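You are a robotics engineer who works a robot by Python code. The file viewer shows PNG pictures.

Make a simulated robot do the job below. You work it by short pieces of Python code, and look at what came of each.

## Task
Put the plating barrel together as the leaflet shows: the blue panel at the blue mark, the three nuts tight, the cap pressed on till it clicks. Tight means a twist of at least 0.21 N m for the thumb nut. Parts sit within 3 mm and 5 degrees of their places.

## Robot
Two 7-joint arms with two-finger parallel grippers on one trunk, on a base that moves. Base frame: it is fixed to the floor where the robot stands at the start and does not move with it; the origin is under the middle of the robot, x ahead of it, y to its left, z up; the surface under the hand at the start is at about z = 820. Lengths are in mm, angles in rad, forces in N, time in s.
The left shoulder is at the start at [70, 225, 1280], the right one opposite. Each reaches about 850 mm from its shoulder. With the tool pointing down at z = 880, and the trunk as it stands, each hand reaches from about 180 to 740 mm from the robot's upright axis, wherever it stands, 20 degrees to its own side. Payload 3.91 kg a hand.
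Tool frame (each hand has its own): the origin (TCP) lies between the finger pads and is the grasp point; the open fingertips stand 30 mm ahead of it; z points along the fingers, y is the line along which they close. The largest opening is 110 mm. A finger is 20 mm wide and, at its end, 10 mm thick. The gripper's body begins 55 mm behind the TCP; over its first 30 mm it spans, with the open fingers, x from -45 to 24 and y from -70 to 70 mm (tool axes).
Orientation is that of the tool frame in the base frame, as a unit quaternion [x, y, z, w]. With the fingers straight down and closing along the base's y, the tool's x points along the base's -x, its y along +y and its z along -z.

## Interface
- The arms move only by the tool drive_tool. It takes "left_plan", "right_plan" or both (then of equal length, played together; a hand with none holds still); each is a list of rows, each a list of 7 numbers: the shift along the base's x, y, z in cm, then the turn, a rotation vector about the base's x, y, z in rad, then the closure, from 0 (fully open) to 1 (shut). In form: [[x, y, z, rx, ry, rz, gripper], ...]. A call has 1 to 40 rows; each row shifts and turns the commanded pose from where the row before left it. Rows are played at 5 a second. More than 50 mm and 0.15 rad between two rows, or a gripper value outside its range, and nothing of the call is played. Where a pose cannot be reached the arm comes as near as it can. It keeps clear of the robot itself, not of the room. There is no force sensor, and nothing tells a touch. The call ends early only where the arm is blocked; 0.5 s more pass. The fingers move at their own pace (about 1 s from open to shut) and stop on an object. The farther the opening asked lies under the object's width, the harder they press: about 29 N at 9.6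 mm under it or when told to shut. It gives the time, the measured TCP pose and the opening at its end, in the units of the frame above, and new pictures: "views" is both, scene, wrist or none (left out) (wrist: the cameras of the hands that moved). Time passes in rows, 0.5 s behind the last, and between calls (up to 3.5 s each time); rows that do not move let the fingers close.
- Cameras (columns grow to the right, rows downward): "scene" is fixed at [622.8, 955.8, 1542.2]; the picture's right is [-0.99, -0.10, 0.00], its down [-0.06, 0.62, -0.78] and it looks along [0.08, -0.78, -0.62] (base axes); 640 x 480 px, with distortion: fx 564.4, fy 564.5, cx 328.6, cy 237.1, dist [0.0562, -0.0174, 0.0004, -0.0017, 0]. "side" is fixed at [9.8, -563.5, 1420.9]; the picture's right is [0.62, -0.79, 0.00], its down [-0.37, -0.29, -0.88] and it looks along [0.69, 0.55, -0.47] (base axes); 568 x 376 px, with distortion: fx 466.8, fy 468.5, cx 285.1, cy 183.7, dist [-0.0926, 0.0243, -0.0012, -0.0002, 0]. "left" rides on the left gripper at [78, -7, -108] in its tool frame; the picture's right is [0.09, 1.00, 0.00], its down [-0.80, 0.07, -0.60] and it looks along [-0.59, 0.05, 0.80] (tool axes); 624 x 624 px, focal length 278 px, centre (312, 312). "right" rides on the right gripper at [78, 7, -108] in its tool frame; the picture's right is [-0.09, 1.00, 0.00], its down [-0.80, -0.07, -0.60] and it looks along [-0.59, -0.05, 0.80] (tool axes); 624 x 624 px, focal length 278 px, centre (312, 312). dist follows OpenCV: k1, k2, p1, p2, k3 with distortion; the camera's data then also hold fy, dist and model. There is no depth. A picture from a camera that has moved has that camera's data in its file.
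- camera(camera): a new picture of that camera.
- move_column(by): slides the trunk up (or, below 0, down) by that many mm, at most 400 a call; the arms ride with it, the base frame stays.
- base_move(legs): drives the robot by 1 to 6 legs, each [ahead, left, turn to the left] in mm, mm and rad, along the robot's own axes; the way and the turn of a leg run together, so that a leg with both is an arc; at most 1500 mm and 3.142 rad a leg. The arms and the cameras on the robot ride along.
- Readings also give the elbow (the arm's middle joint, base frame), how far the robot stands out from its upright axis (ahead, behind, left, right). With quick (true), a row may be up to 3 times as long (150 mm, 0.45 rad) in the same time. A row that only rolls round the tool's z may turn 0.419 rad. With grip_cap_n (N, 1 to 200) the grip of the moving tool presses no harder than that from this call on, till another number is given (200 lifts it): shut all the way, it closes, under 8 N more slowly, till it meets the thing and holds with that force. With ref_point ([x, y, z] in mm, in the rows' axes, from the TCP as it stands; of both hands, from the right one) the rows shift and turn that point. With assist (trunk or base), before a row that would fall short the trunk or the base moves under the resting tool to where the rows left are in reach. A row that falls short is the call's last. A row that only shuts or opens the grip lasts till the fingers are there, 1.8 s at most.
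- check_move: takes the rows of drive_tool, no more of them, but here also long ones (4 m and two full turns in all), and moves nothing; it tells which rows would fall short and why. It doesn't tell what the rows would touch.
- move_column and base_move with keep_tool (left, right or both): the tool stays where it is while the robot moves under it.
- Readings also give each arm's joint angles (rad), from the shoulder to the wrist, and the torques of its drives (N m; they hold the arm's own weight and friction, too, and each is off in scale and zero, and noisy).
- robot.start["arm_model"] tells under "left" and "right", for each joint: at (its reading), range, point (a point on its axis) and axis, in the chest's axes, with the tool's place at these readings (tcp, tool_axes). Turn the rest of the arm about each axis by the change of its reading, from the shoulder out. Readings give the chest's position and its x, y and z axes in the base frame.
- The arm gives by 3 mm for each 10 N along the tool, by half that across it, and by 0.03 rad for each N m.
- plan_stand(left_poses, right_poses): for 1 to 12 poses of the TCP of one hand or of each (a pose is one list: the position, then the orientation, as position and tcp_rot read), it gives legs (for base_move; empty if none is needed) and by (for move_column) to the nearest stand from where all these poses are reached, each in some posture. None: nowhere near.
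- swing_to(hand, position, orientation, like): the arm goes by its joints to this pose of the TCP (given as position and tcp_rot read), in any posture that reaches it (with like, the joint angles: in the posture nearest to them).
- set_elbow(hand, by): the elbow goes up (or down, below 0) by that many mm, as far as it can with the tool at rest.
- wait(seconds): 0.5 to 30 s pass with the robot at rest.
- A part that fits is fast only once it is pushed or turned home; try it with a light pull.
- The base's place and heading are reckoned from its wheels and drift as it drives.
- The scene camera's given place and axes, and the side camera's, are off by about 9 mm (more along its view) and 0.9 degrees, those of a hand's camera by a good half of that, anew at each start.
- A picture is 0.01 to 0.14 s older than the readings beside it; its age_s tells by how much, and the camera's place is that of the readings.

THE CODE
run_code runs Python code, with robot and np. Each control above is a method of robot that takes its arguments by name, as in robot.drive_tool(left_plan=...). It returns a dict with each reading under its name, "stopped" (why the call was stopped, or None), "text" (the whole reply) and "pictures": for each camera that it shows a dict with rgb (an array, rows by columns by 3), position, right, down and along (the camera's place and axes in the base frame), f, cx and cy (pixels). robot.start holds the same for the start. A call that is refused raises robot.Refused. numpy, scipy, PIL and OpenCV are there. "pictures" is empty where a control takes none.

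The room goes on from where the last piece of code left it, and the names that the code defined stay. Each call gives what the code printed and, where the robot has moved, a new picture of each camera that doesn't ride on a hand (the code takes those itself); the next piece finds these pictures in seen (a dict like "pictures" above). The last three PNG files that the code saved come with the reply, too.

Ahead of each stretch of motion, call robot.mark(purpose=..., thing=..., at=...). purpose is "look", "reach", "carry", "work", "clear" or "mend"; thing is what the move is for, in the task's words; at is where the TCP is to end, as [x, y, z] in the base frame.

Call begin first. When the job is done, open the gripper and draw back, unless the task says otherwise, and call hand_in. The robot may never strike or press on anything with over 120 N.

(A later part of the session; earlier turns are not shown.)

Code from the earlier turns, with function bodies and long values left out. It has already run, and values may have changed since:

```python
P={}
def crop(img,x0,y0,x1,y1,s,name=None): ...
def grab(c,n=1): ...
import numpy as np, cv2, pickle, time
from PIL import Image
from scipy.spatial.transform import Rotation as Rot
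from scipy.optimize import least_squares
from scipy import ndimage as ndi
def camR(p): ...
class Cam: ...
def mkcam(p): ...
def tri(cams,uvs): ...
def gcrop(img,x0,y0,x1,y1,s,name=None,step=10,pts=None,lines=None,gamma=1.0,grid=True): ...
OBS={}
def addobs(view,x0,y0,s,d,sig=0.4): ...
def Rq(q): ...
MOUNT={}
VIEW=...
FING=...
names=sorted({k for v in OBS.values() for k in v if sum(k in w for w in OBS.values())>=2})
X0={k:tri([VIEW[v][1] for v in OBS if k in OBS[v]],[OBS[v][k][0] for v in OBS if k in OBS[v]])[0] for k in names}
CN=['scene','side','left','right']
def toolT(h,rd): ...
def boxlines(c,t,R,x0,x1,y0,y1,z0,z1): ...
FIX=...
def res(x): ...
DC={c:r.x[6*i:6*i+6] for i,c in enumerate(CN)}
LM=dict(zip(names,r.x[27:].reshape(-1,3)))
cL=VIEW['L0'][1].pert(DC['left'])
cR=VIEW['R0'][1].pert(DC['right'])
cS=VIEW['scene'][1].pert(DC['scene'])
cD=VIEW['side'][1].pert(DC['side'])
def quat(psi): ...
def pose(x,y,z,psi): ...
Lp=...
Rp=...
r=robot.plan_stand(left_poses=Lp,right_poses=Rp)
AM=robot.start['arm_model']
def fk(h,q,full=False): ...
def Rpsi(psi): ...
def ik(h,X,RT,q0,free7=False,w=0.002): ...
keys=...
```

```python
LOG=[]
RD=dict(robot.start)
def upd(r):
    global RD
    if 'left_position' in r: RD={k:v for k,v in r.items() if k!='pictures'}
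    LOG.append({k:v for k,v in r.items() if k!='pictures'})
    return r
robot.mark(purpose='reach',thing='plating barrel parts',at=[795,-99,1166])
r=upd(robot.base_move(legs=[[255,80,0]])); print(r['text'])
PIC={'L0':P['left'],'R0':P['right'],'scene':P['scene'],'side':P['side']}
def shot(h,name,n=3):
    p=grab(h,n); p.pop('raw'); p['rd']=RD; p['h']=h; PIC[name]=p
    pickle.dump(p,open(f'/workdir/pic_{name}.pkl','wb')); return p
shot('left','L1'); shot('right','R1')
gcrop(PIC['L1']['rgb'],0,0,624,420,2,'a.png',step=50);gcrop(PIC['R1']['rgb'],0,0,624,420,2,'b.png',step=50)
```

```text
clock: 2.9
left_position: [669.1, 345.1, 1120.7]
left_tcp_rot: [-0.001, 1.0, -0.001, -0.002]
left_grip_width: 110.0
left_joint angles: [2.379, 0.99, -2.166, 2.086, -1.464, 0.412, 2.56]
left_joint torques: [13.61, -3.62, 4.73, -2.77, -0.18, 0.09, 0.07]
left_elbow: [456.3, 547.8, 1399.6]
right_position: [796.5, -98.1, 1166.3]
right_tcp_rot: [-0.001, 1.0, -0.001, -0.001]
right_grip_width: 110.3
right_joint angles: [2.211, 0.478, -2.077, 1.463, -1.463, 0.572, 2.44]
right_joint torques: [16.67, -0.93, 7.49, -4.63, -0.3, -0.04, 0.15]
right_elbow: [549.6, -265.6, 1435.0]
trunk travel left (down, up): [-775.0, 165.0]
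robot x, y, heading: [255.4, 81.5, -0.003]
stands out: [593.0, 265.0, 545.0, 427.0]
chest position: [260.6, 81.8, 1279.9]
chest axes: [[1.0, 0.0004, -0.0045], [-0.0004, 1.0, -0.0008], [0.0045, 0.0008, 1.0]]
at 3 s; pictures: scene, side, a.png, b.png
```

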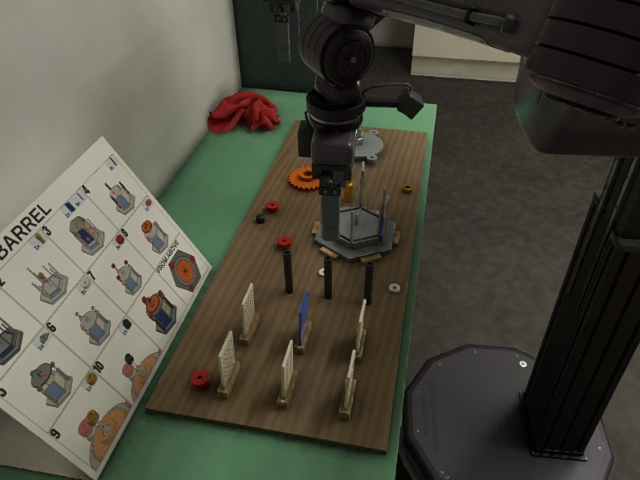

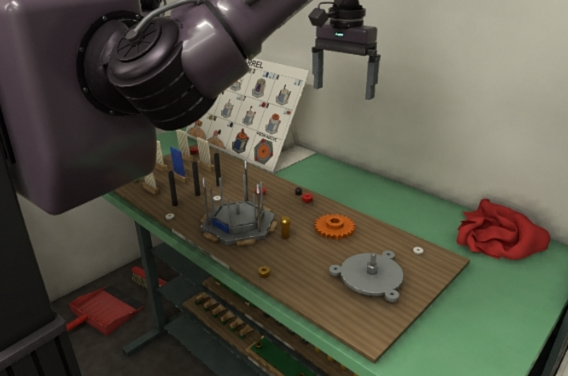

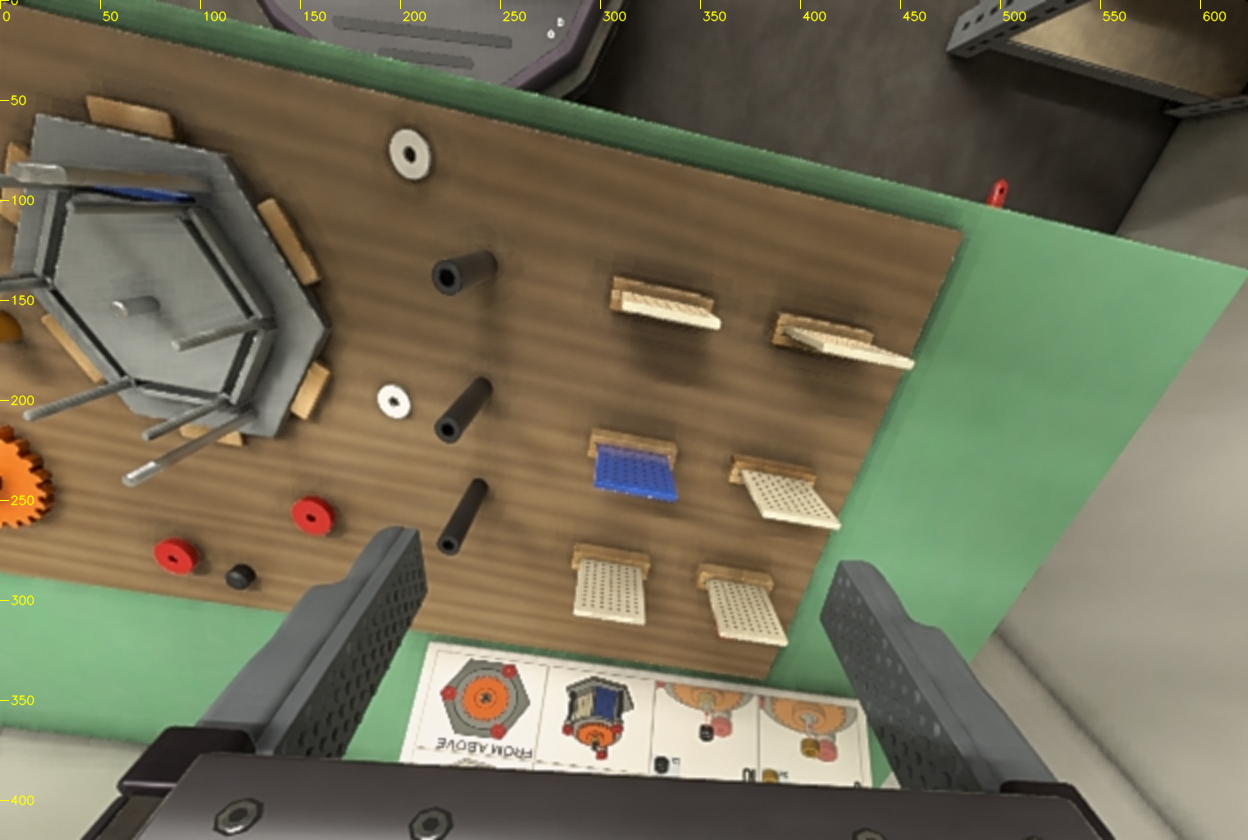

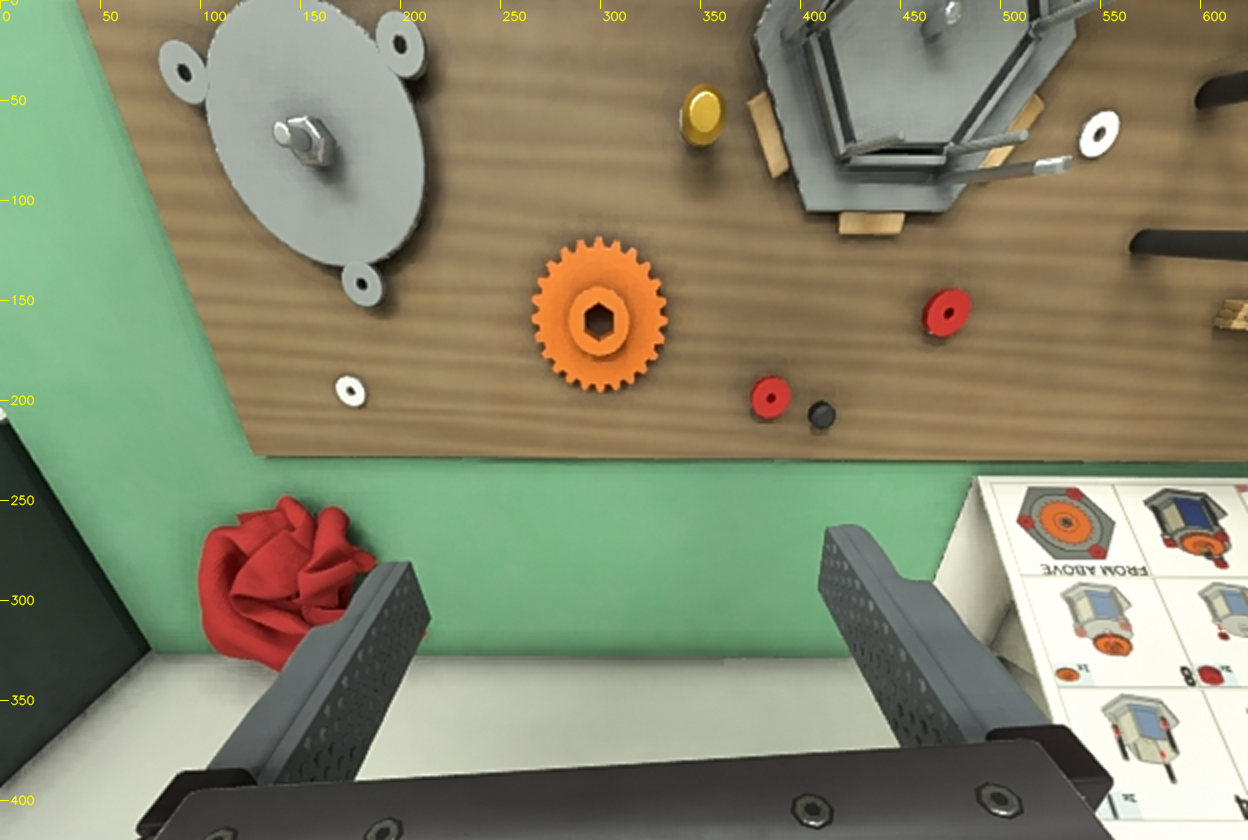

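```python
lib2='''
def Rpsi(psi): return Rot.from_euler('z',psi,degrees=True).as_matrix()@np.diag([-1.,1,-1])
def psi_of(R,near=0):
    a=np.degrees(np.arctan2(-R[0,1],R[1,1])); return a+360*np.round((near-a)/360)
def clos(w): return float(np.clip(1-w/110.,0,1))
def Rstate(s): return Rot.from_rotvec([s[4],s[5],0]).as_matrix()@Rpsi(s[3])
def plan(s0,wps,v=40,w=0.13,blend=25,ease=2.0,vend=None):
    """state = x,y,z,psi(deg),tiltx,tilty,closure. returns list of states, one per row"""
    S=[np.array(s0,float)]+[np.array(p,float) for p in wps]
    D=[S[0]]
    for i in range(1,len(S)-1):
        a,b,c=S[i-1],S[i],S[i+1]
        la=max(np.linalg.norm((b-a)[:3]),1e-6); lc=max(np.linalg.norm((c-b)[:3]),1e-6)
        bl=blend[i-1] if np.ndim(blend) else blend
        p=b+(a-b)*min(0.5,bl/la); q=b+(c-b)*min(0.5,bl/lc)
        for t in np.linspace(0,1,12): D.append((1-t)**2*p+2*t*(1-t)*b+t*t*q)
    D.append(S[-1]); D=np.array(D)
    E=[D[0]]
    for a,b in zip(D[:-1],D[1:]):
        n=int(max(1,np.linalg.norm((b-a)[:3]),abs(b[3]-a[3])))
        E+=[a+(b-a)*k/n for k in range(1,n+1)]
    D=np.array(E); d=np.diff(D,axis=0)
    dt=np.maximum(np.linalg.norm(d[:,:3],axis=1)/v,np.sqrt(np.radians(d[:,3])**2+d[:,4]**2+d[:,5]**2)/w)+1e-9
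    T=np.r_[0,np.cumsum(dt)]; L=T[-1]
    e=min(ease,L); n=max(1,int(np.ceil(L+e)))
    tt=np.linspace(0,n,400); sp=np.minimum(1,np.minimum(tt,n-tt)/max(e,1e-6)+1e-6); cs=np.r_[0,np.cumsum((sp[1:]+sp[:-1])/2)]; cs*=L/cs[-1]
    ts=np.interp(np.arange(1,n+1),tt,cs)
    return [np.array([np.interp(t,T,D[:,k]) for k in range(7)]) for t in ts]
def rows_of(s0,states):
    rows=[];a=np.array(s0,float)
    for b in states:
        rv=Rot.from_matrix(Rstate(b)@Rstate(a).T).as_rotvec()
        rows.append([float(x) for x in list((b[:3]-a[:3])/10)+list(rv)+[np.clip(b[6],0,1)]]); a=b
    return rows
def state_of(h,rd,near=0,g=0):
    R=Rot.from_quat(rd[h+'_tcp_rot']).as_matrix(); ps=psi_of(R,near); rv=Rot.from_matrix(R@Rpsi(ps).T).as_rotvec()
    return np.r_[rd[h+'_position'],ps,rv[0],rv[1],g]
'''
open('/workdir/lib2.py','w').write(lib2); exec(lib2)
CMD={h:state_of(h,RD) for h in ['left','right']}
for h in CMD: CMD[h][4:6]=0
print(CMD)
def W(h,x=None,y=None,z=None,psi=None,w=None,g=None,base=None,tx=None,ty=None):
    s=np.array(CMD[h] if base is None else base,float).copy()
    for i,v in enumerate([x,y,z,psi,tx,ty]):
        if v is not None: s[i]=v
    if w is not None: s[6]=clos(w)
    if g is not None: s[6]=g
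    return s
def report(h):
    m=state_of(h,RD,CMD[h][3]); d=m-CMD[h]
    print(h,'cmd',CMD[h][:4].round(2),'meas-cmd',d[:4].round(2),'tilt',m[4:6].round(4),'w',RD[h+'_grip_width'],'\n   q',RD[h+'_joint angles'],'tq',RD[h+'_joint torques'],'chest z',RD['chest position'][2])
def check(**st):
    kw={h+'_plan':rows_of(CMD[h],s) for h,s in st.items()}
    r=robot.check_move(**kw); print(r['text']); return r
def run(cap=None,quiet=False,extra={},**st):
    n=max(len(s) for s in st.values())
    st={h:list(s)+[s[-1]]*(n-len(s)) for h,s in st.items()}
    for i in range(0,n,40):
        kw={h+'_plan':rows_of(CMD[h],s[i:i+40]) for h,s in st.items()}
        if cap: kw['grip_cap_n']=cap
        r=upd(robot.drive_tool(**kw,**extra))
        for h,s in st.items(): CMD[h]=np.array(s[i:i+40][-1]).copy()
        if r['stopped']: print('STOPPED',r['stopped'],r['text']); break
    if not quiet:
        for h in st: report(h)
    return r
st=plan(CMD['right'],[W('right',677,-42,1000,120,w=42)])
print(len(st)); check(right=st)
```

```text
{'left': array([ 669.1  ,  345.1  , 1120.7  ,    0.115,    0.   ,    0.   ,    0.   ]), 'right': array([ 796.5  ,  -98.1  , 1166.3  ,    0.115,    0.   ,    0.   ,    0.   ])}
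19
every row is in reach
at 3 s; pictures: scene, side
```

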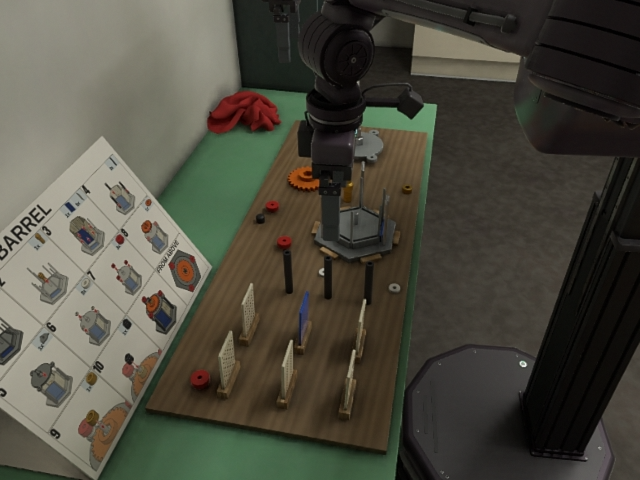

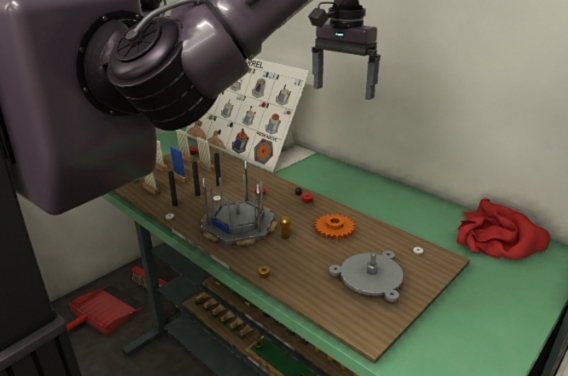

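```python
robot.mark(purpose='reach',thing='brass contact',at=[677,-42,894])
run(right=st)
p=shot('right','R2')
gcrop(p['rgb'],0,0,624,420,2,'a.png',step=50)
gcrop(p['rgb'],200,150,480,400,4.5,'b.png')
```

```text
right cmd [ 677.  -42. 1000.  120.] meas-cmd [-1.8   0.1   0.1  -0.41] tilt [-0.003  0.004] w 42.1 
   q [2.082, 0.506, -2.222, 2.021, -1.04, 0.237, 0.916] tq [13.12, -0.92, 7.1, -3.62, -0.23, -0.01, 0.16] chest z 1277.0
at 8 s; pictures: scene, side, a.png, b.png
```

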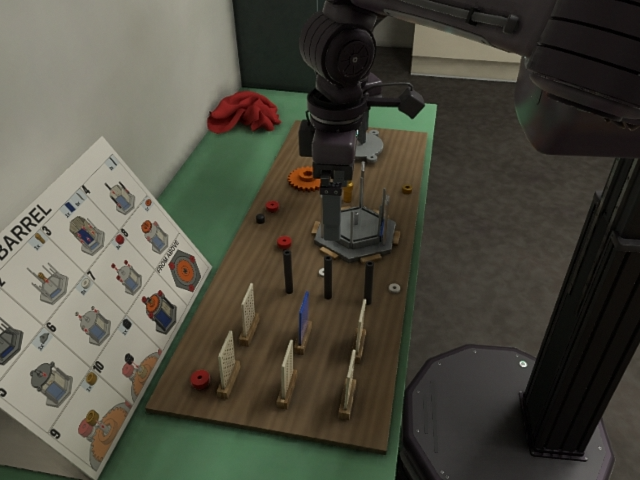

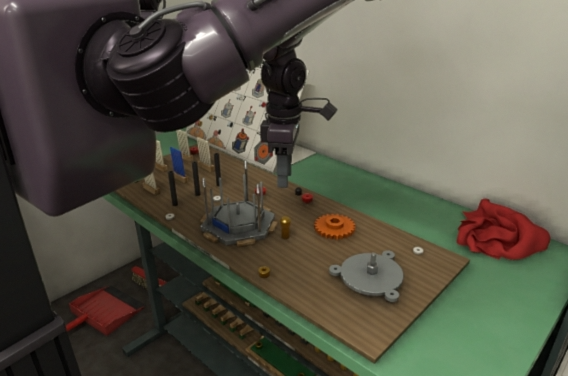

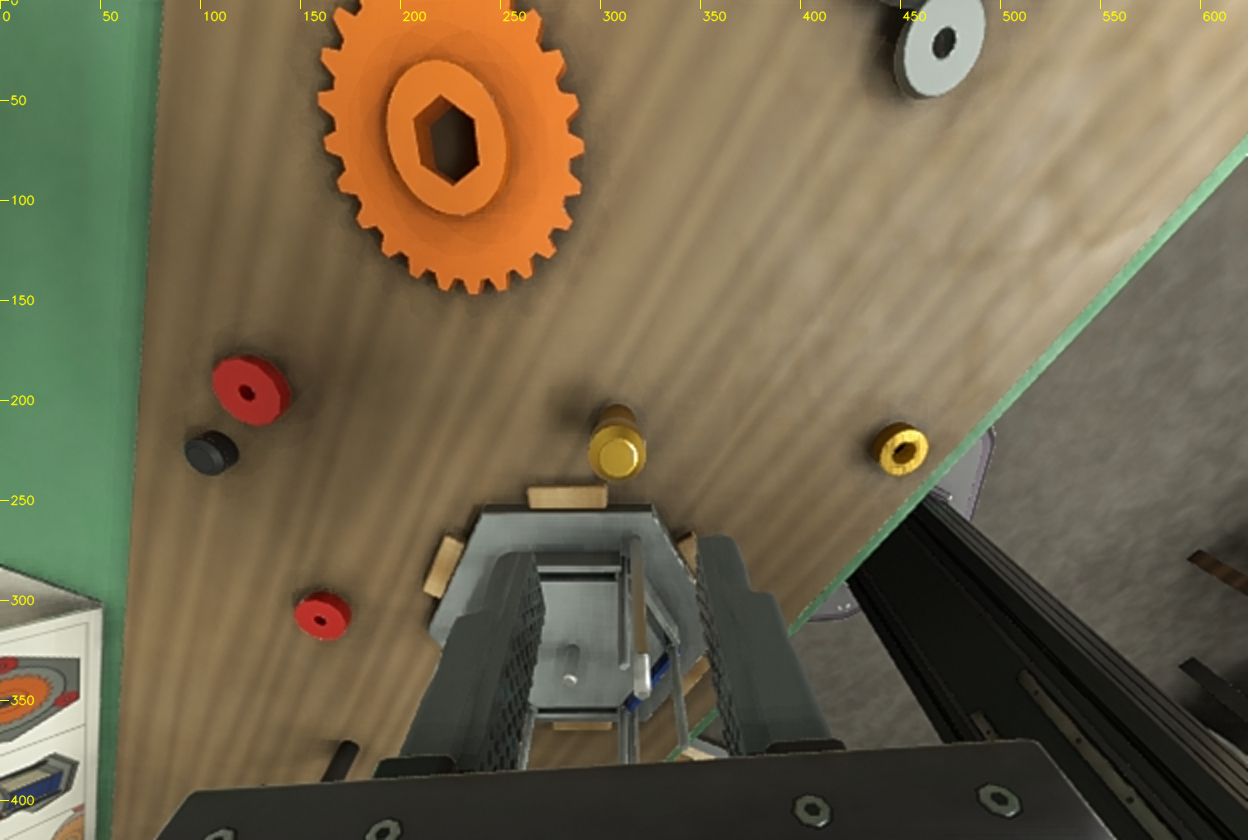

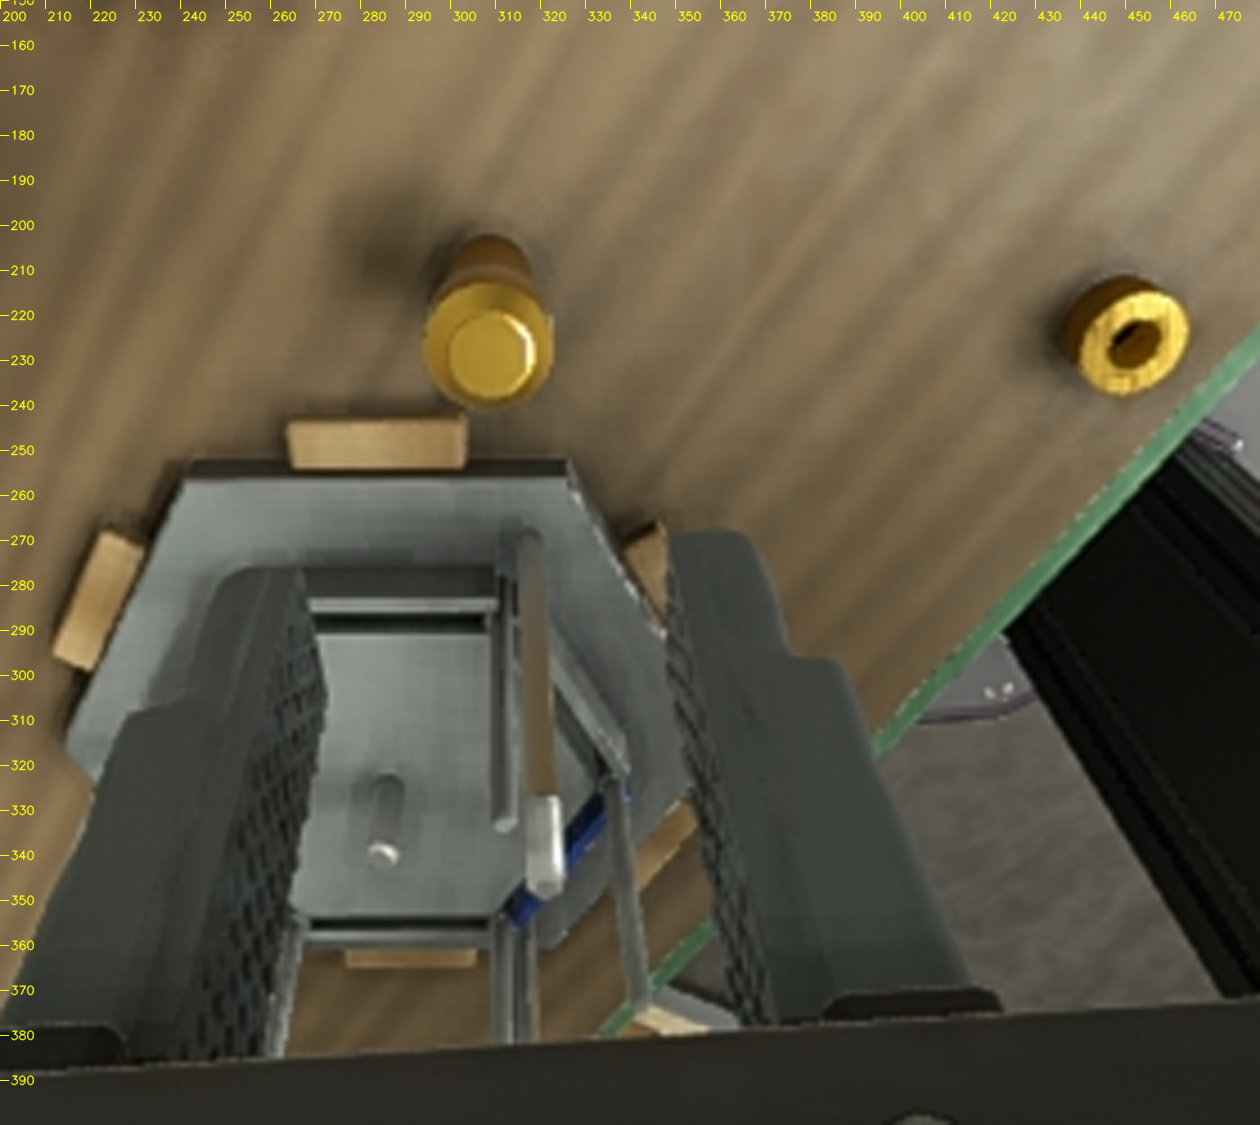

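```python
lib3='''
def circ(x,y,z,r,n=72,a0=0,a1=360):
    a=np.radians(np.linspace(a0,a1,n)); return np.stack([x+r*np.cos(a),y+r*np.sin(a),np.full(n,z,float)],1)
def seg(A,B,n=40,m=0.06):
    t=np.linspace(m,1-m,n)[:,None]; return np.asarray(A,float)*(1-t)+np.asarray(B,float)*t
def sil(x,y,z0,z1,r,C,n=40,r1=None,m=0.06):
    if r1 is None: r1=r
    d=np.hypot(C[0]-x,C[1]-y); a=np.arctan2(C[1]-y,C[0]-x)
    rr=r+(r1-r)*(C[2]-z0)/(z1-z0)
    if d<abs(rr)*1.05: b=np.pi/2
    else: b=np.arccos(rr/d)
    return [seg([x+r*np.cos(a+s*b),y+r*np.sin(a+s*b),z0],[x+r1*np.cos(a+s*b),y+r1*np.sin(a+s*b),z1],n,m) for s in(1,-1)]
def pol(x,y,r,a): return np.array([x+r*np.cos(np.radians(a)),y+r*np.sin(np.radians(a))])
def hexpts(x,y,R,a): return np.array([pol(x,y,R,a+60*k) for k in range(6)])
def polysegs(Pp,z,n=40,m=0.06): return [seg(np.r_[Pp[k],z],np.r_[Pp[(k+1)%len(Pp)],z],n,m) for k in range(len(Pp))]
def prism(Pp,z0,z1):
    Pp=np.asarray(Pp,float); c=Pp.mean(0); N=[];d=[]
    for k in range(len(Pp)):
        e=Pp[(k+1)%len(Pp)]-Pp[k]; n=np.array([e[1],-e[0]])/np.linalg.norm(e)
        if n@(Pp[k]-c)<0: n=-n
        N.append([n[0],n[1],0]); d.append(n@Pp[k])
    return np.array(N+[[0,0,1],[0,0,-1]],float),np.array(d+[z1,-z0],float)
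_A=np.linspace(0,2*np.pi,32,endpoint=False); _N=np.vstack([np.stack([np.cos(_A),np.sin(_A),0*_A],1),[[0,0,1],[0,0,-1]]])
def cyl(x,y,r,z0,z1): return _N,np.r_[_N[:32,0]*x+_N[:32,1]*y+r*0.995,z1,-z0]
def box(x0,x1,y0,y1,z0,z1): return np.array([[1,0,0],[-1,0,0],[0,1,0],[0,-1,0],[0,0,1],[0,0,-1]],float),np.array([x1,-x0,y1,-y0,z1,-z0],float)
def xf_occ(o,R,t): N=o[0]@R.T; return N,o[1]+N@t
def hits(X,C,o,eps):
    N,d=o; D=C-X; a=D@N.T; b=(d-eps)-X@N.T
    with np.errstate(divide='ignore',invalid='ignore'): t=b/a
    lo=np.where(a<-1e-9,t,-np.inf).max(1); hi=np.where(a>1e-9,t,np.inf).min(1)
    par=((np.abs(a)<=1e-9)&(b<0)).any(1)
    return (np.maximum(lo,0)<np.minimum(hi,1))&~par
def grip_occ(w,zt=21.5):
    h=w/2
    return [box(-10,10,h-.3,h+10,-60,zt+.3),box(-10,10,-h-10,-h+.3,-60,zt+.3),box(-11,11,h,h+16,-60,zt-21),box(-11,11,-h-16,-h,-60,zt-21),box(-30,25,-75,75,-100,-56),box(-12,12,h-1,h+19,-60,-50),box(-12,12,-h-19,-h+1,-60,-50)]
class Img:
    def __init__(s,rgb):
        s.c=[ndi.spline_filter(ndi.gaussian_filter(rgb[...,k].astype(np.float32),0.5),3,output=np.float32) for k in range(3)]; s.shape=rgb.shape[:2]
    def at(s,uv):
        co=[uv[...,1]-0.5,uv[...,0]-0.5]
        return np.stack([ndi.map_coordinates(c,co,order=3,prefilter=False,mode='nearest') for c in s.c],-1)
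def edges(I,uv,nn,w,thr=4.):
    h=0.25; s=np.arange(-w-0.75,w+0.76,h); tt=np.stack([-nn[:,1],nn[:,0]],1)
    pr=sum(I.at(uv[:,None]+s[None,:,None]*nn[:,None]+k*tt[:,None]) for k in(-0.7,0,0.7))/3
    g=np.linalg.norm(pr[:,2:]-pr[:,:-2],axis=-1)/(2*h)/np.sqrt(3); s=s[1:-1]
    pk=(g[:,1:-1]>=g[:,:-2])&(g[:,1:-1]>g[:,2:]); sc=np.where(pk,g[:,1:-1]*np.exp(-0.5*(s[1:-1]/(0.7*w))**2),0)
    i=sc.argmax(1)+1; k=np.arange(len(uv)); a,b,c=g[k,i-1],g[k,i],g[k,i+1]
    off=s[i]+h*0.5*(a-c)/np.where(np.abs(a-2*b+c)>1e-9,a-2*b+c,-1)
    ok=(sc.max(1)>0)&(b>thr)
    return off,b,ok
'''
open('/workdir/lib3.py','w').write(lib3); exec(lib3)
lib4='''
# nominal mounts
def _mount(sg):
    a=np.array([-0.5925,-sg*0.0527,0.8038]); r=np.array([-sg*0.0880,0.9961,0.]); a/=np.linalg.norm(a); r-=a*(a@r); r/=np.linalg.norm(r)
    return np.array([78.,sg*7.,-108.]),np.array([r,np.cross(a,r),a]).T
MNT={'right':_mount(1),'left':_mount(-1)}
D6=['x','y','z','a','b','c']
def get6(p,n): return np.array([p.get(n+'.'+k,0.) for k in D6])
def set6(n,v,sig):
    for k,a,s in zip(D6,v,sig): PAR[n+'.'+k]=float(a); PRI[n+'.'+k]=(0.,s)
def tool_nom(v):
    p=PIC[v]; c=mkcam(p); mC,mR=MNT[p['h']]; R=c.R@mR.T; return c.C-R@mC,R
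def tool(v,p=None):
    p=PAR if p is None else p
    t,R=VW[v]['tn']; d=get6(p,v); return t+d[:3],Rot.from_rotvec(d[3:]).as_matrix()@R
def mountcam(h,p=None):
    p=PAR if p is None else p
    f=278*(1+p.get(h+'.f',0.)); return Cam(MNT[h][0],MNT[h][1],f,f,312,312).pert(get6(p,h))
def cam(v,p=None):
    p=PAR if p is None else p
    h=VW[v]['h']
    if h in('scene','side'): return VW[v]['c0'].pert(get6(p,h))
    t,R=tool(v,p); m=mountcam(h,p); return Cam(t+R@m.C,R@m.R,m.f,m.fy,312,312)
def addview(v,objs,sig=(0.6,0.004),wt=1.):
    p=PIC[v]; h=p.get('h',v); VW[v]=dict(h=h,I=Img(p['rgbf']),objs=list(objs),wt=wt,c0=mkcam(p),skip=[])
    if h in MNT:
        VW[v]['tn']=tool_nom(v); VW[v]['w']=p['rd'][h+'_grip_width']; set6(v,np.zeros(6),[sig[0]]*3+[sig[1]]*3)
class Rec(dict):
    def __init__(s,d): s.d=d; s.used=set()
    def __getitem__(s,k): s.used.add(k); return s.d[k]
    def get(s,k,df=None): s.used.add(k); return s.d.get(k,df)
def curves(o,p,v,C):
    cs,oc=OBJ[o](p,v,C); return cs,oc
def samples(v,only=None,spacing=1.5):
    c=cam(v); V=VW[v]; occ=[]; out={}
    if V['h'] in MNT:
        t,R=tool(v); occ+=[('grip',xf_occ(o,R,t)) for o in grip_occ(V['w'],PAR['zt'])]
    CS={}
    for o in V['objs']:
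        rp=Rec(PAR); cs,oc=curves(o,rp,v,c.C); CS[o]=(cs,rp.used); occ+=[(o,x) for x in oc]
    H,Wd=V['I'].shape
    for o in V['objs']:
        if only is not None and o not in only: continue
        cs,used=CS[o]
        if not cs: continue
        X=np.vstack(cs); ci=np.concatenate([np.full(len(a),i) for i,a in enumerate(cs)])
        if (((X-c.C)@c.R[:,2])<20).all(): continue
        uvs=[c.proj(a) for a in cs]; uv=np.vstack(uvs); T=np.vstack([np.gradient(u,axis=0) for u in uvs]); L=np.linalg.norm(T,axis=1)+1e-9
        keep=np.concatenate([np.r_[True,np.diff(np.floor(np.cumsum(np.linalg.norm(np.gradient(u,axis=0),axis=1))/spacing))>0] for u in uvs])
        nn=np.stack([-T[:,1],T[:,0]],1)/L[:,None]
        keep&=(((X-c.C)@c.R[:,2])>20)&(uv[:,0]>4)&(uv[:,0]<Wd-4)&(uv[:,1]>4)&(uv[:,1]<H-4)
        for (x0,y0,x1,y1) in V['skip']: keep&=~((uv[:,0]>x0)&(uv[:,0]<x1)&(uv[:,1]>y0)&(uv[:,1]<y1))
        idx=np.where(keep)[0]
        for on,oc in occ:
            if len(idx)==0: break
            if on=='grip' and o.startswith('fing'): continue
            idx=idx[~hits(X[idx],c.C,oc,0.12 if (on==o or on!='grip') else 0.0)]
        if len(idx): out[o]=dict(idx=idx,X=X[idx],uv=uv[idx],nn=nn[idx],used=used,ci=ci[idx])
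    return c,out
def step_of(k):
    return 1e-5 if (k[-2:] in('.a','.b','.c','.f')) else 1e-3
def fit(views,free,ws=(3,2,1.5,1.2,1.2),only=None,verbose=True,sig=0.5,pts=None,extra=None):
    free=[k for k in free if k in PAR]; ix={k:i for i,k in enumerate(free)}; n=len(free)
    for w in ws:
        Js=[];rs=[];Ws=[];tags=[]
        for v in views:
            c,S=samples(v,only); V=VW[v]
            rp=Rec(PAR); cam(v,rp); ck=[k for k in rp.used if k in ix]; cams={}
            for k in ck: q=dict(PAR); q[k]+=step_of(k); cams[k]=cam(v,q)
            for o,s in S.items():
                off,g,ok=edges(V['I'],s['uv'],s['nn'],w); s['off']=off; s['ok']=ok
                if ok.sum()==0: continue
                idx=s['idx'][ok]; X=s['X'][ok]; nn=s['nn'][ok]; uv=s['uv'][ok]; J=np.zeros((len(idx),n))
                for k in set(ck)|{k for k in s['used'] if k in ix}:
                    Xk=X
                    if k in s['used']:
                        old=PAR[k]; PAR[k]=old+step_of(k); Xk=np.vstack(curves(o,PAR,v,c.C)[0])[idx]; PAR[k]=old
                    J[:,ix[k]]=((cams.get(k,c).proj(Xk)-uv)*nn).sum(1)/step_of(k)
                Js.append(J); rs.append(off[ok]); Ws.append(V['wt']*OW.get(o,1.)*np.minimum(1,g[ok]/20.)/sig**2); tags+= [(v,o)]*len(idx)
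            V['S']=S
        J=np.vstack(Js); r=np.concatenate(rs); W0=np.concatenate(Ws)
        x0=np.array([PAR[k] for k in free]); mu=np.array([PRI[k][0] for k in free]); iv=np.array([1/PRI[k][1]**2 for k in free])
        A0=np.diag(iv); b0=iv*(mu-x0)
        if extra is not None:
            e0=extra(PAR); Je=np.zeros((len(e0),n))
            for k in free:
                old=PAR[k]; PAR[k]=old+step_of(k); Je[:,ix[k]]=(extra(PAR)-e0)/step_of(k); PAR[k]=old
            A0=A0+Je.T@Je; b0=b0-Je.T@e0
        dx=np.zeros(n); sc=max(0.25,w/4)
        for it in range(8):
            e=r-J@dx; Wt=W0/(1+(e/sc)**2)
            A=A0+(J*Wt[:,None]).T@J; dx=np.linalg.solve(A,b0+J.T@(Wt*r))
        for k,d in zip(free,dx): PAR[k]+=d
    e=r-J@dx; sd=np.sqrt(np.diag(np.linalg.inv(A))); SD.update(dict(zip(free,sd)))
    if verbose:
        tv=np.array([t[0] for t in tags])
        print(' | '.join(f'{v}: n={np.sum(tv==v)} med={np.median(np.abs(e[tv==v])):.2f}' for v in views if (tv==v).any()))
    return tags,e
def keys(*pre): return [k for k in PAR if any(k==a or k.startswith(a+'.') for a in pre)]
def show(*pre):
    for a in pre: print(a,' '.join(f"{k[len(a)+1:]}={PAR[k]:.{4 if step_of(k)<1e-4 else 2}f}"+(f"({SD[k]:.{4 if step_of(k)<1e-4 else 2}f})" if k in SD else '') for k in keys(a)))
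def setp(o,**kw):
    for k,v in kw.items():
        val,s=v if isinstance(v,tuple) else (v,3.)
        PAR[o+'.'+k]=float(val); PRI[o+'.'+k]=(float(val),s)
def over(v,x0,y0,x1,y1,s,name=None,only=None,gamma=1.,r=1):
    c,S=samples(v,only); im=gcrop(PIC[v]['rgb'],x0,y0,x1,y1,s,gamma=gamma,step=10 if s>=4 else 50)
    for o,a in S.items():
        for u in a['uv']:
            q=(u-[int(x0),int(y0)])*s-0.5
            if 0<=q[0]<im.shape[1] and 0<=q[1]<im.shape[0]: cv2.circle(im,(int(q[0]*16),int(q[1]*16)),int(r*16),(0,255,0),-1,cv2.LINE_AA,4)
    if name: Image.fromarray(im).save(name)
    return im
'''
open('/workdir/lib4.py','w').write(lib4); exec(lib4)
PAR={};PRI={};SD={};VW={};OBJ={};OW={}
PAR['zt']=21.5;PRI['zt']=(21.5,3);PAR['zb']=839.;PRI['zb']=(839,10)
for c in CN:
    s=2 if c in('scene','side') else 0.55
    set6(c,DC[c],s*np.array([5,5,8,.009,.009,.009]))
for k in ['L0','R0']:
    PIC[k]['h']={'L':'left','R':'right'}[k[0]]; PIC[k]['rd']={a:b for a,b in robot.start.items() if a!='pictures'}
for v in ['L0','R0','L1','R1','R2']:
    t,R=tool_nom(v); h=PIC[v]['h']; t2,R2=toolT(h,PIC[v]['rd']); print(v,t,t-t2,Rot.from_matrix(R@R2.T).as_rotvec().round(4))
# rough dims from R2
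mc=Cam(MNT['right'][0],MNT['right'][1],278,278,312,312).pert(DC['right']); t,R=tool_nom('R2'); c2=Cam(t+R@mc.C,R@mc.R,278,278,312,312)
print('contact',c2.atz((309,229),886.6),'pin',c2.atz((284.8,340.3),894.5),'collar',c2.atz((451.5,226),851.2),'n1',c2.atz((160,310.3),854.7))
ctr=LM['pin'][:2]; nrm=pol(0,0,1,24.5-90)
for z in (850,862,865,868):
    print(z,[round((c2.atz((290,v),z)[:2]-ctr)@nrm,1) for v in (256,276,283,286,290.5,353.5,356.5,360)])
```

```text
L0 [ 413.708  264.583 1122.26 ] [0.908 0.883 0.86 ] [ 0.    -0.002 -0.001]
R0 [ 541.2   -178.899 1166.956] [0.9   0.101 0.556] [-0.001 -0.    -0.001]
L1 [ 668.89   344.642 1123.673] [-0.21  -0.458  2.973] [ 0.001 -0.001 -0.001]
R1 [ 796.26   -97.315 1166.941] [-0.24   0.785  0.641] [-0.     0.    -0.002]
R2 [675.732 -40.492 999.895] [ 0.532  1.408 -0.205] [-0.001 -0.003  0.002]
contact [676.852 -41.626 886.6  ] pin [652.963  72.495 894.5  ] collar [551.22  -88.101 851.2  ] n1 [786.759 122.584 854.7  ]
850 [np.float64(75.0), np.float64(52.3), np.float64(43.8), np.float64(40.1), np.float64(34.4), np.float64(-61.0), np.float64(-66.4), np.float64(-72.9)]
862 [np.float64(80.5), np.float64(58.8), np.float64(50.7), np.float64(47.2), np.float64(41.8), np.float64(-49.2), np.float64(-54.4), np.float64(-60.5)]
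865 [np.float64(81.9), np.float64(60.5), np.float64(52.5), np.float64(49.0), np.float64(43.6), np.float64(-46.3), np.float64(-51.4), np.float64(-57.5)]
868 [np.float64(83.2), np.float64(62.1), np.float64(54.2), np.float64(50.7), np.float64(45.5), np.float64(-43.3), np.float64(-48.4), np.float64(-54.4)]
at 8 s; pictures: none, as the robot has not moved
```

```python
lib5='''
def o_base(p,v,C):
    x,y,a=p['B.x'],p['B.y'],p['B.yaw']; zb=p['zb']; zf,zw=zb+p['B.hf'],zb+p['B.hw']; k=2/np.sqrt(3)
    Hf=hexpts(x,y,p['B.Rf'],a); cs=polysegs(Hf,zf,60); oc=[prism(Hf,zb,zf)]
    Ho,Hg,Hi=[hexpts(x,y,p[n]*k,a) for n in('B.ao','B.ag','B.ai')]
    blue=2
    for H in(Ho,Hg,Hi): cs+=[s for j,s in enumerate(polysegs(H,zw,30,0.14)) if not(j==blue and H is not Hi)]
    oc.append(prism(Ho,zf,zw))
    for j in range(6):
        q=pol(x,y,p['B.Rp'],a+60*j); cs+=sil(q[0],q[1],zw+3,zb+p['B.hp'],p['B.rp'],C); oc.append(cyl(q[0],q[1],p['B.rp'],zf,zb+p['B.hp']))
    for j in range(3):
        q=pol(x,y,p['B.Rr'],a+120*j); zr=zb+p['B.hr']
        cs+=sil(q[0],q[1],zf,zr-21,p['B.rr'],C)+sil(q[0],q[1],zr-19,zr-2,p['B.rt'],C,20); oc.append(cyl(q[0],q[1],p['B.rr'],zf,zr))
    cs+=sil(x,y,zw,zb+p['B.hn']-2,p['B.rn'],C,20); oc.append(cyl(x,y,p['B.rn'],zw,zb+p['B.hn']))
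    return cs,oc
def fararc(x,y,z,r,C,half=70,n=16):
    a=np.degrees(np.arctan2(y-C[1],x-C[0])); return circ(x,y,z,r,n,a-half,a+half)
def o_tips(p,v,C):
    x,y,a=p['B.x'],p['B.y'],p['B.yaw']; zb=p['zb']; cs=[]
    for j in range(6):
        q=pol(x,y,p['B.Rp'],a+60*j); cs.append(fararc(q[0],q[1],zb+p['B.hp']+.2,p['B.rp']*0.8,C,40,5))
    for j in range(3):
        q=pol(x,y,p['B.Rr'],a+120*j); cs.append(fararc(q[0],q[1],zb+p['B.hr']+.2,p['B.rt']*0.75,C,40,5))
    return cs,[]
def ring(name,typ,hole=True,bottom=True):
    def f(p,v,C):
        x,y=p[name+'.x'],p[name+'.y']; z0=p['zb']+p.get(name+'.z',0.); h=p[typ+'.h']; r=p[typ+'.r']
        cs=[circ(x,y,z0+h,r,120)]+sil(x,y,z0,z0+h,r,C,max(4,int(h)))
        if bottom: cs.append(circ(x,y,z0,r,120))
        if hole: cs.append(circ(x,y,z0+h,p[typ+'.ri'],40))
        return cs,[cyl(x,y,r,z0,z0+h)]
    return f
def o_contact(p,v,C):
    x,y=p['K.x'],p['K.y']; z0=p['zb']+p.get('K.z',0.); zt=z0+p['Kt.h']
    cs=[circ(x,y,zt,p['Kt.r3'],60),circ(x,y,zt-p['Kt.c'],p['Kt.r2'],80),circ(x,y,z0,p['Kt.r1'],60)]+sil(x,y,z0,zt-20,p['Kt.r1'],C,30)+sil(x,y,zt-11,zt-p['Kt.c'],p['Kt.r2'],C,8)
    return cs,[cyl(x,y,p['Kt.r1'],z0,zt-10),cyl(x,y,p['Kt.r2'],zt-12,zt-p['Kt.c']),cyl(x,y,p['Kt.r3'],zt-12,zt)]
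def o_lid(p,v,C):
    x,y,a=p['D.x'],p['D.y'],p['D.yaw']; z=p['zb']+p.get('D.z',0.)+p['Dt.h']; cs=[];oc=[cyl(x,y,p['Dt.r'],z-8,z)]
    for j in range(3):
        q=pol(x,y,p['Dt.Re'],a+120*j)
        cs+=[circ(x,y,z,p['Dt.r'],100,a+120*j+10,a+120*j+110),circ(q[0],q[1],z,p['Dt.re'],60,a+120*j-130,a+120*j+130),circ(q[0],q[1],z,p['Dt.ri'],30)]
        oc.append(cyl(q[0],q[1],p['Dt.re'],z-8,z))
    oc+=[cyl(x,y,10.5,z,z+18),cyl(x,y,4.5,z,z+42)]
    return cs,oc
def o_gear(p,v,C):
    x,y,a=p['G.x'],p['G.y'],p['G.yaw']; z0=p['zb']+p.get('G.z',0.); z=z0+p['Gt.h']
    return [circ(x,y,z,p['Gt.r'],120)]+polysegs(hexpts(x,y,p['Gt.R'],a),z,16,0.12),[cyl(x,y,p['Gt.r'],z0,z),cyl(x,y,43,z0,z0+10)]
def rect(x,y,a,L,Wd):
    u=pol(0,0,L/2,a); w=pol(0,0,Wd/2,a+90); c=np.array([x,y]); return np.array([c+u+w,c-u+w,c-u-w,c+u-w])
def o_board(p,v,C):
    Q=rect(p['T.x'],p['T.y'],p['T.yaw'],p['T.L'],p['T.W']); return polysegs(Q,p['zb'],200,0.01),[]
def panel(name):
    def f(p,v,C):
        x,y,a=p[name+'.x'],p[name+'.y'],p[name+'.yaw']; zt=p['zb']+p['Pt.top']+p.get(name+'.z',0.); H=p['Pt.H']
        Q=rect(0,0,0,p['Pt.L'],p['Pt.T']); R=Rot.from_euler('z',a,degrees=True).as_matrix()@Rot.from_euler('xy',[p[name+'.lean'],p.get(name+'.pitch',0.)],degrees=True).as_matrix(); t=np.array([x,y,zt])
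        Cl=R.T@(C-t); cs=[]
        for k,s in enumerate(polysegs(Q,0,30,0.08)): cs.append(s if k%2==0 else s[10:20])
        an=np.array([np.arctan2(np.cross(np.r_[-Cl[:2],0],np.r_[q-Cl[:2],0])[2],(-Cl[:2])@(q-Cl[:2])) for q in Q])
        for k in (an.argmin(),an.argmax()): cs.append(seg(np.r_[Q[k],-1],np.r_[Q[k],-H+18],50))
        return [s@R.T+t for s in cs],[xf_occ(prism(Q,-H,0),R,t)]
    return f
def o_fing(p,v,C):
    t,R=tool(v,p); h=VW[v]['h']; w=VW[v]['w']/2+p['F.dw']+p.get(v+'.dw',0.); zt=p['zt']; hw=p['F.hw']; th=p['F.th']; cs=[]
    Cl=R.T@(C-t)
    for s in(1,-1):
        inner=(s*Cl[1]<w-2)
        if inner:
            cs+=[seg([-hw,s*w,zt-2],[-hw,s*w,-30],50),seg([-hw,s*w,zt],[hw,s*w,zt],16,0.15)]
        else: cs+=[seg([hw,s*w,zt-2],[hw,s*w,-45],50)]
        cs+=[seg([hw,s*w,zt],[hw,s*(w+th-2),zt],10,0.15)]
    return [a@R.T+t for a in cs],[]
'''
open('/workdir/lib5.py','w').write(lib5); exec(lib5)
setp('B',x=652,y=73.3,yaw=24.5,hf=11,hw=27.5,Rf=86.5,ao=53.3,ag=49.9,ai=44.7,Rp=56,rp=2.2,hp=100,Rr=69.5,rr=3,rt=3,hr=128,rn=4,hn=55.5)
OBJ['base']=o_base; OBJ['tips']=o_tips
setp('Wt',h=5,r=11,ri=3.2); setp('Nt',h=15.5,r=14,ri=3); setp('St',h=90.5,r=6.7,ri=3.5); setp('Ct',h=12,r=11,ri=5); setp('At',h=15,r=9)
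for n,t_ in dict(wA='Wt',wB='Wt',wC='Wt',n1='Nt',n2='Nt',n3='Nt',s1='St',s2='St',s3='St',collar='Ct').items():
    setp(n,x=(LM[n][0],10),y=(LM[n][1],10)); OBJ[n]=ring(n,t_,bottom=(t_!='Wt'))
setp('cap',x=(LM['cap'][0],10),y=(LM['cap'][1],10)); OBJ['cap']=ring('cap','At',False)
setp('K',x=(676.5,10),y=(-42.3,10)); setp('Kt',h=47.5,r1=8,r2=11,r3=7,c=4); OBJ['K']=o_contact
setp('D',x=(667.1,10),y=(-259.1,10),yaw=0); setp('Dt',h=17.4,r=60,Re=69.5,re=12,ri=3.3); OBJ['D']=o_lid
setp('G',x=(771.1,10),y=(-108.9,10),yaw=(-4,10)); setp('Gt',h=21,r=19,R=11); OBJ['G']=o_gear
bc=(LM['bFR']+LM['bNL'])/2
setp('T',x=(bc[0],10),y=(bc[1],10),yaw=84.6,L=(895,10),W=(347,10)); OBJ['T']=o_board; OW['T']=0.15
setp('Pt',top=89.7,H=(84,.1),L=47,T=4)
for i in range(1,7):
    m=(LM[f'P{i}a']+LM[f'P{i}b'])/2; setp(f'P{i}',x=(m[0],10),y=(m[1],10),yaw=(84.6,2),lean=(0,2)); OBJ[f'P{i}']=panel(f'P{i}')
setp('F',dw=(0,1),hw=(9.6,1),th=(9.6,1)); OBJ['fing']=o_fing
for h in MNT: PAR[h+'.f']=0.;PRI[h+'.f']=(0,0.003)
STATIC=[o for o in OBJ if o!='fing']
for v in ['scene','side']: addview(v,STATIC,wt=0.5)
for v in ['L0','R0']: addview(v,STATIC+['fing'],sig=(4,0.006))
for v in ['L1','R1','R2']: addview(v,STATIC+['fing'],sig=(1,0.004))
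over('R2',0,0,624,420,2,'a.png'); over('L1',0,0,624,420,2,'b.png'); over('R1',0,0,624,420,2,'c.png');
```

```text
at 8 s; pictures: a.png, b.png, c.png
```

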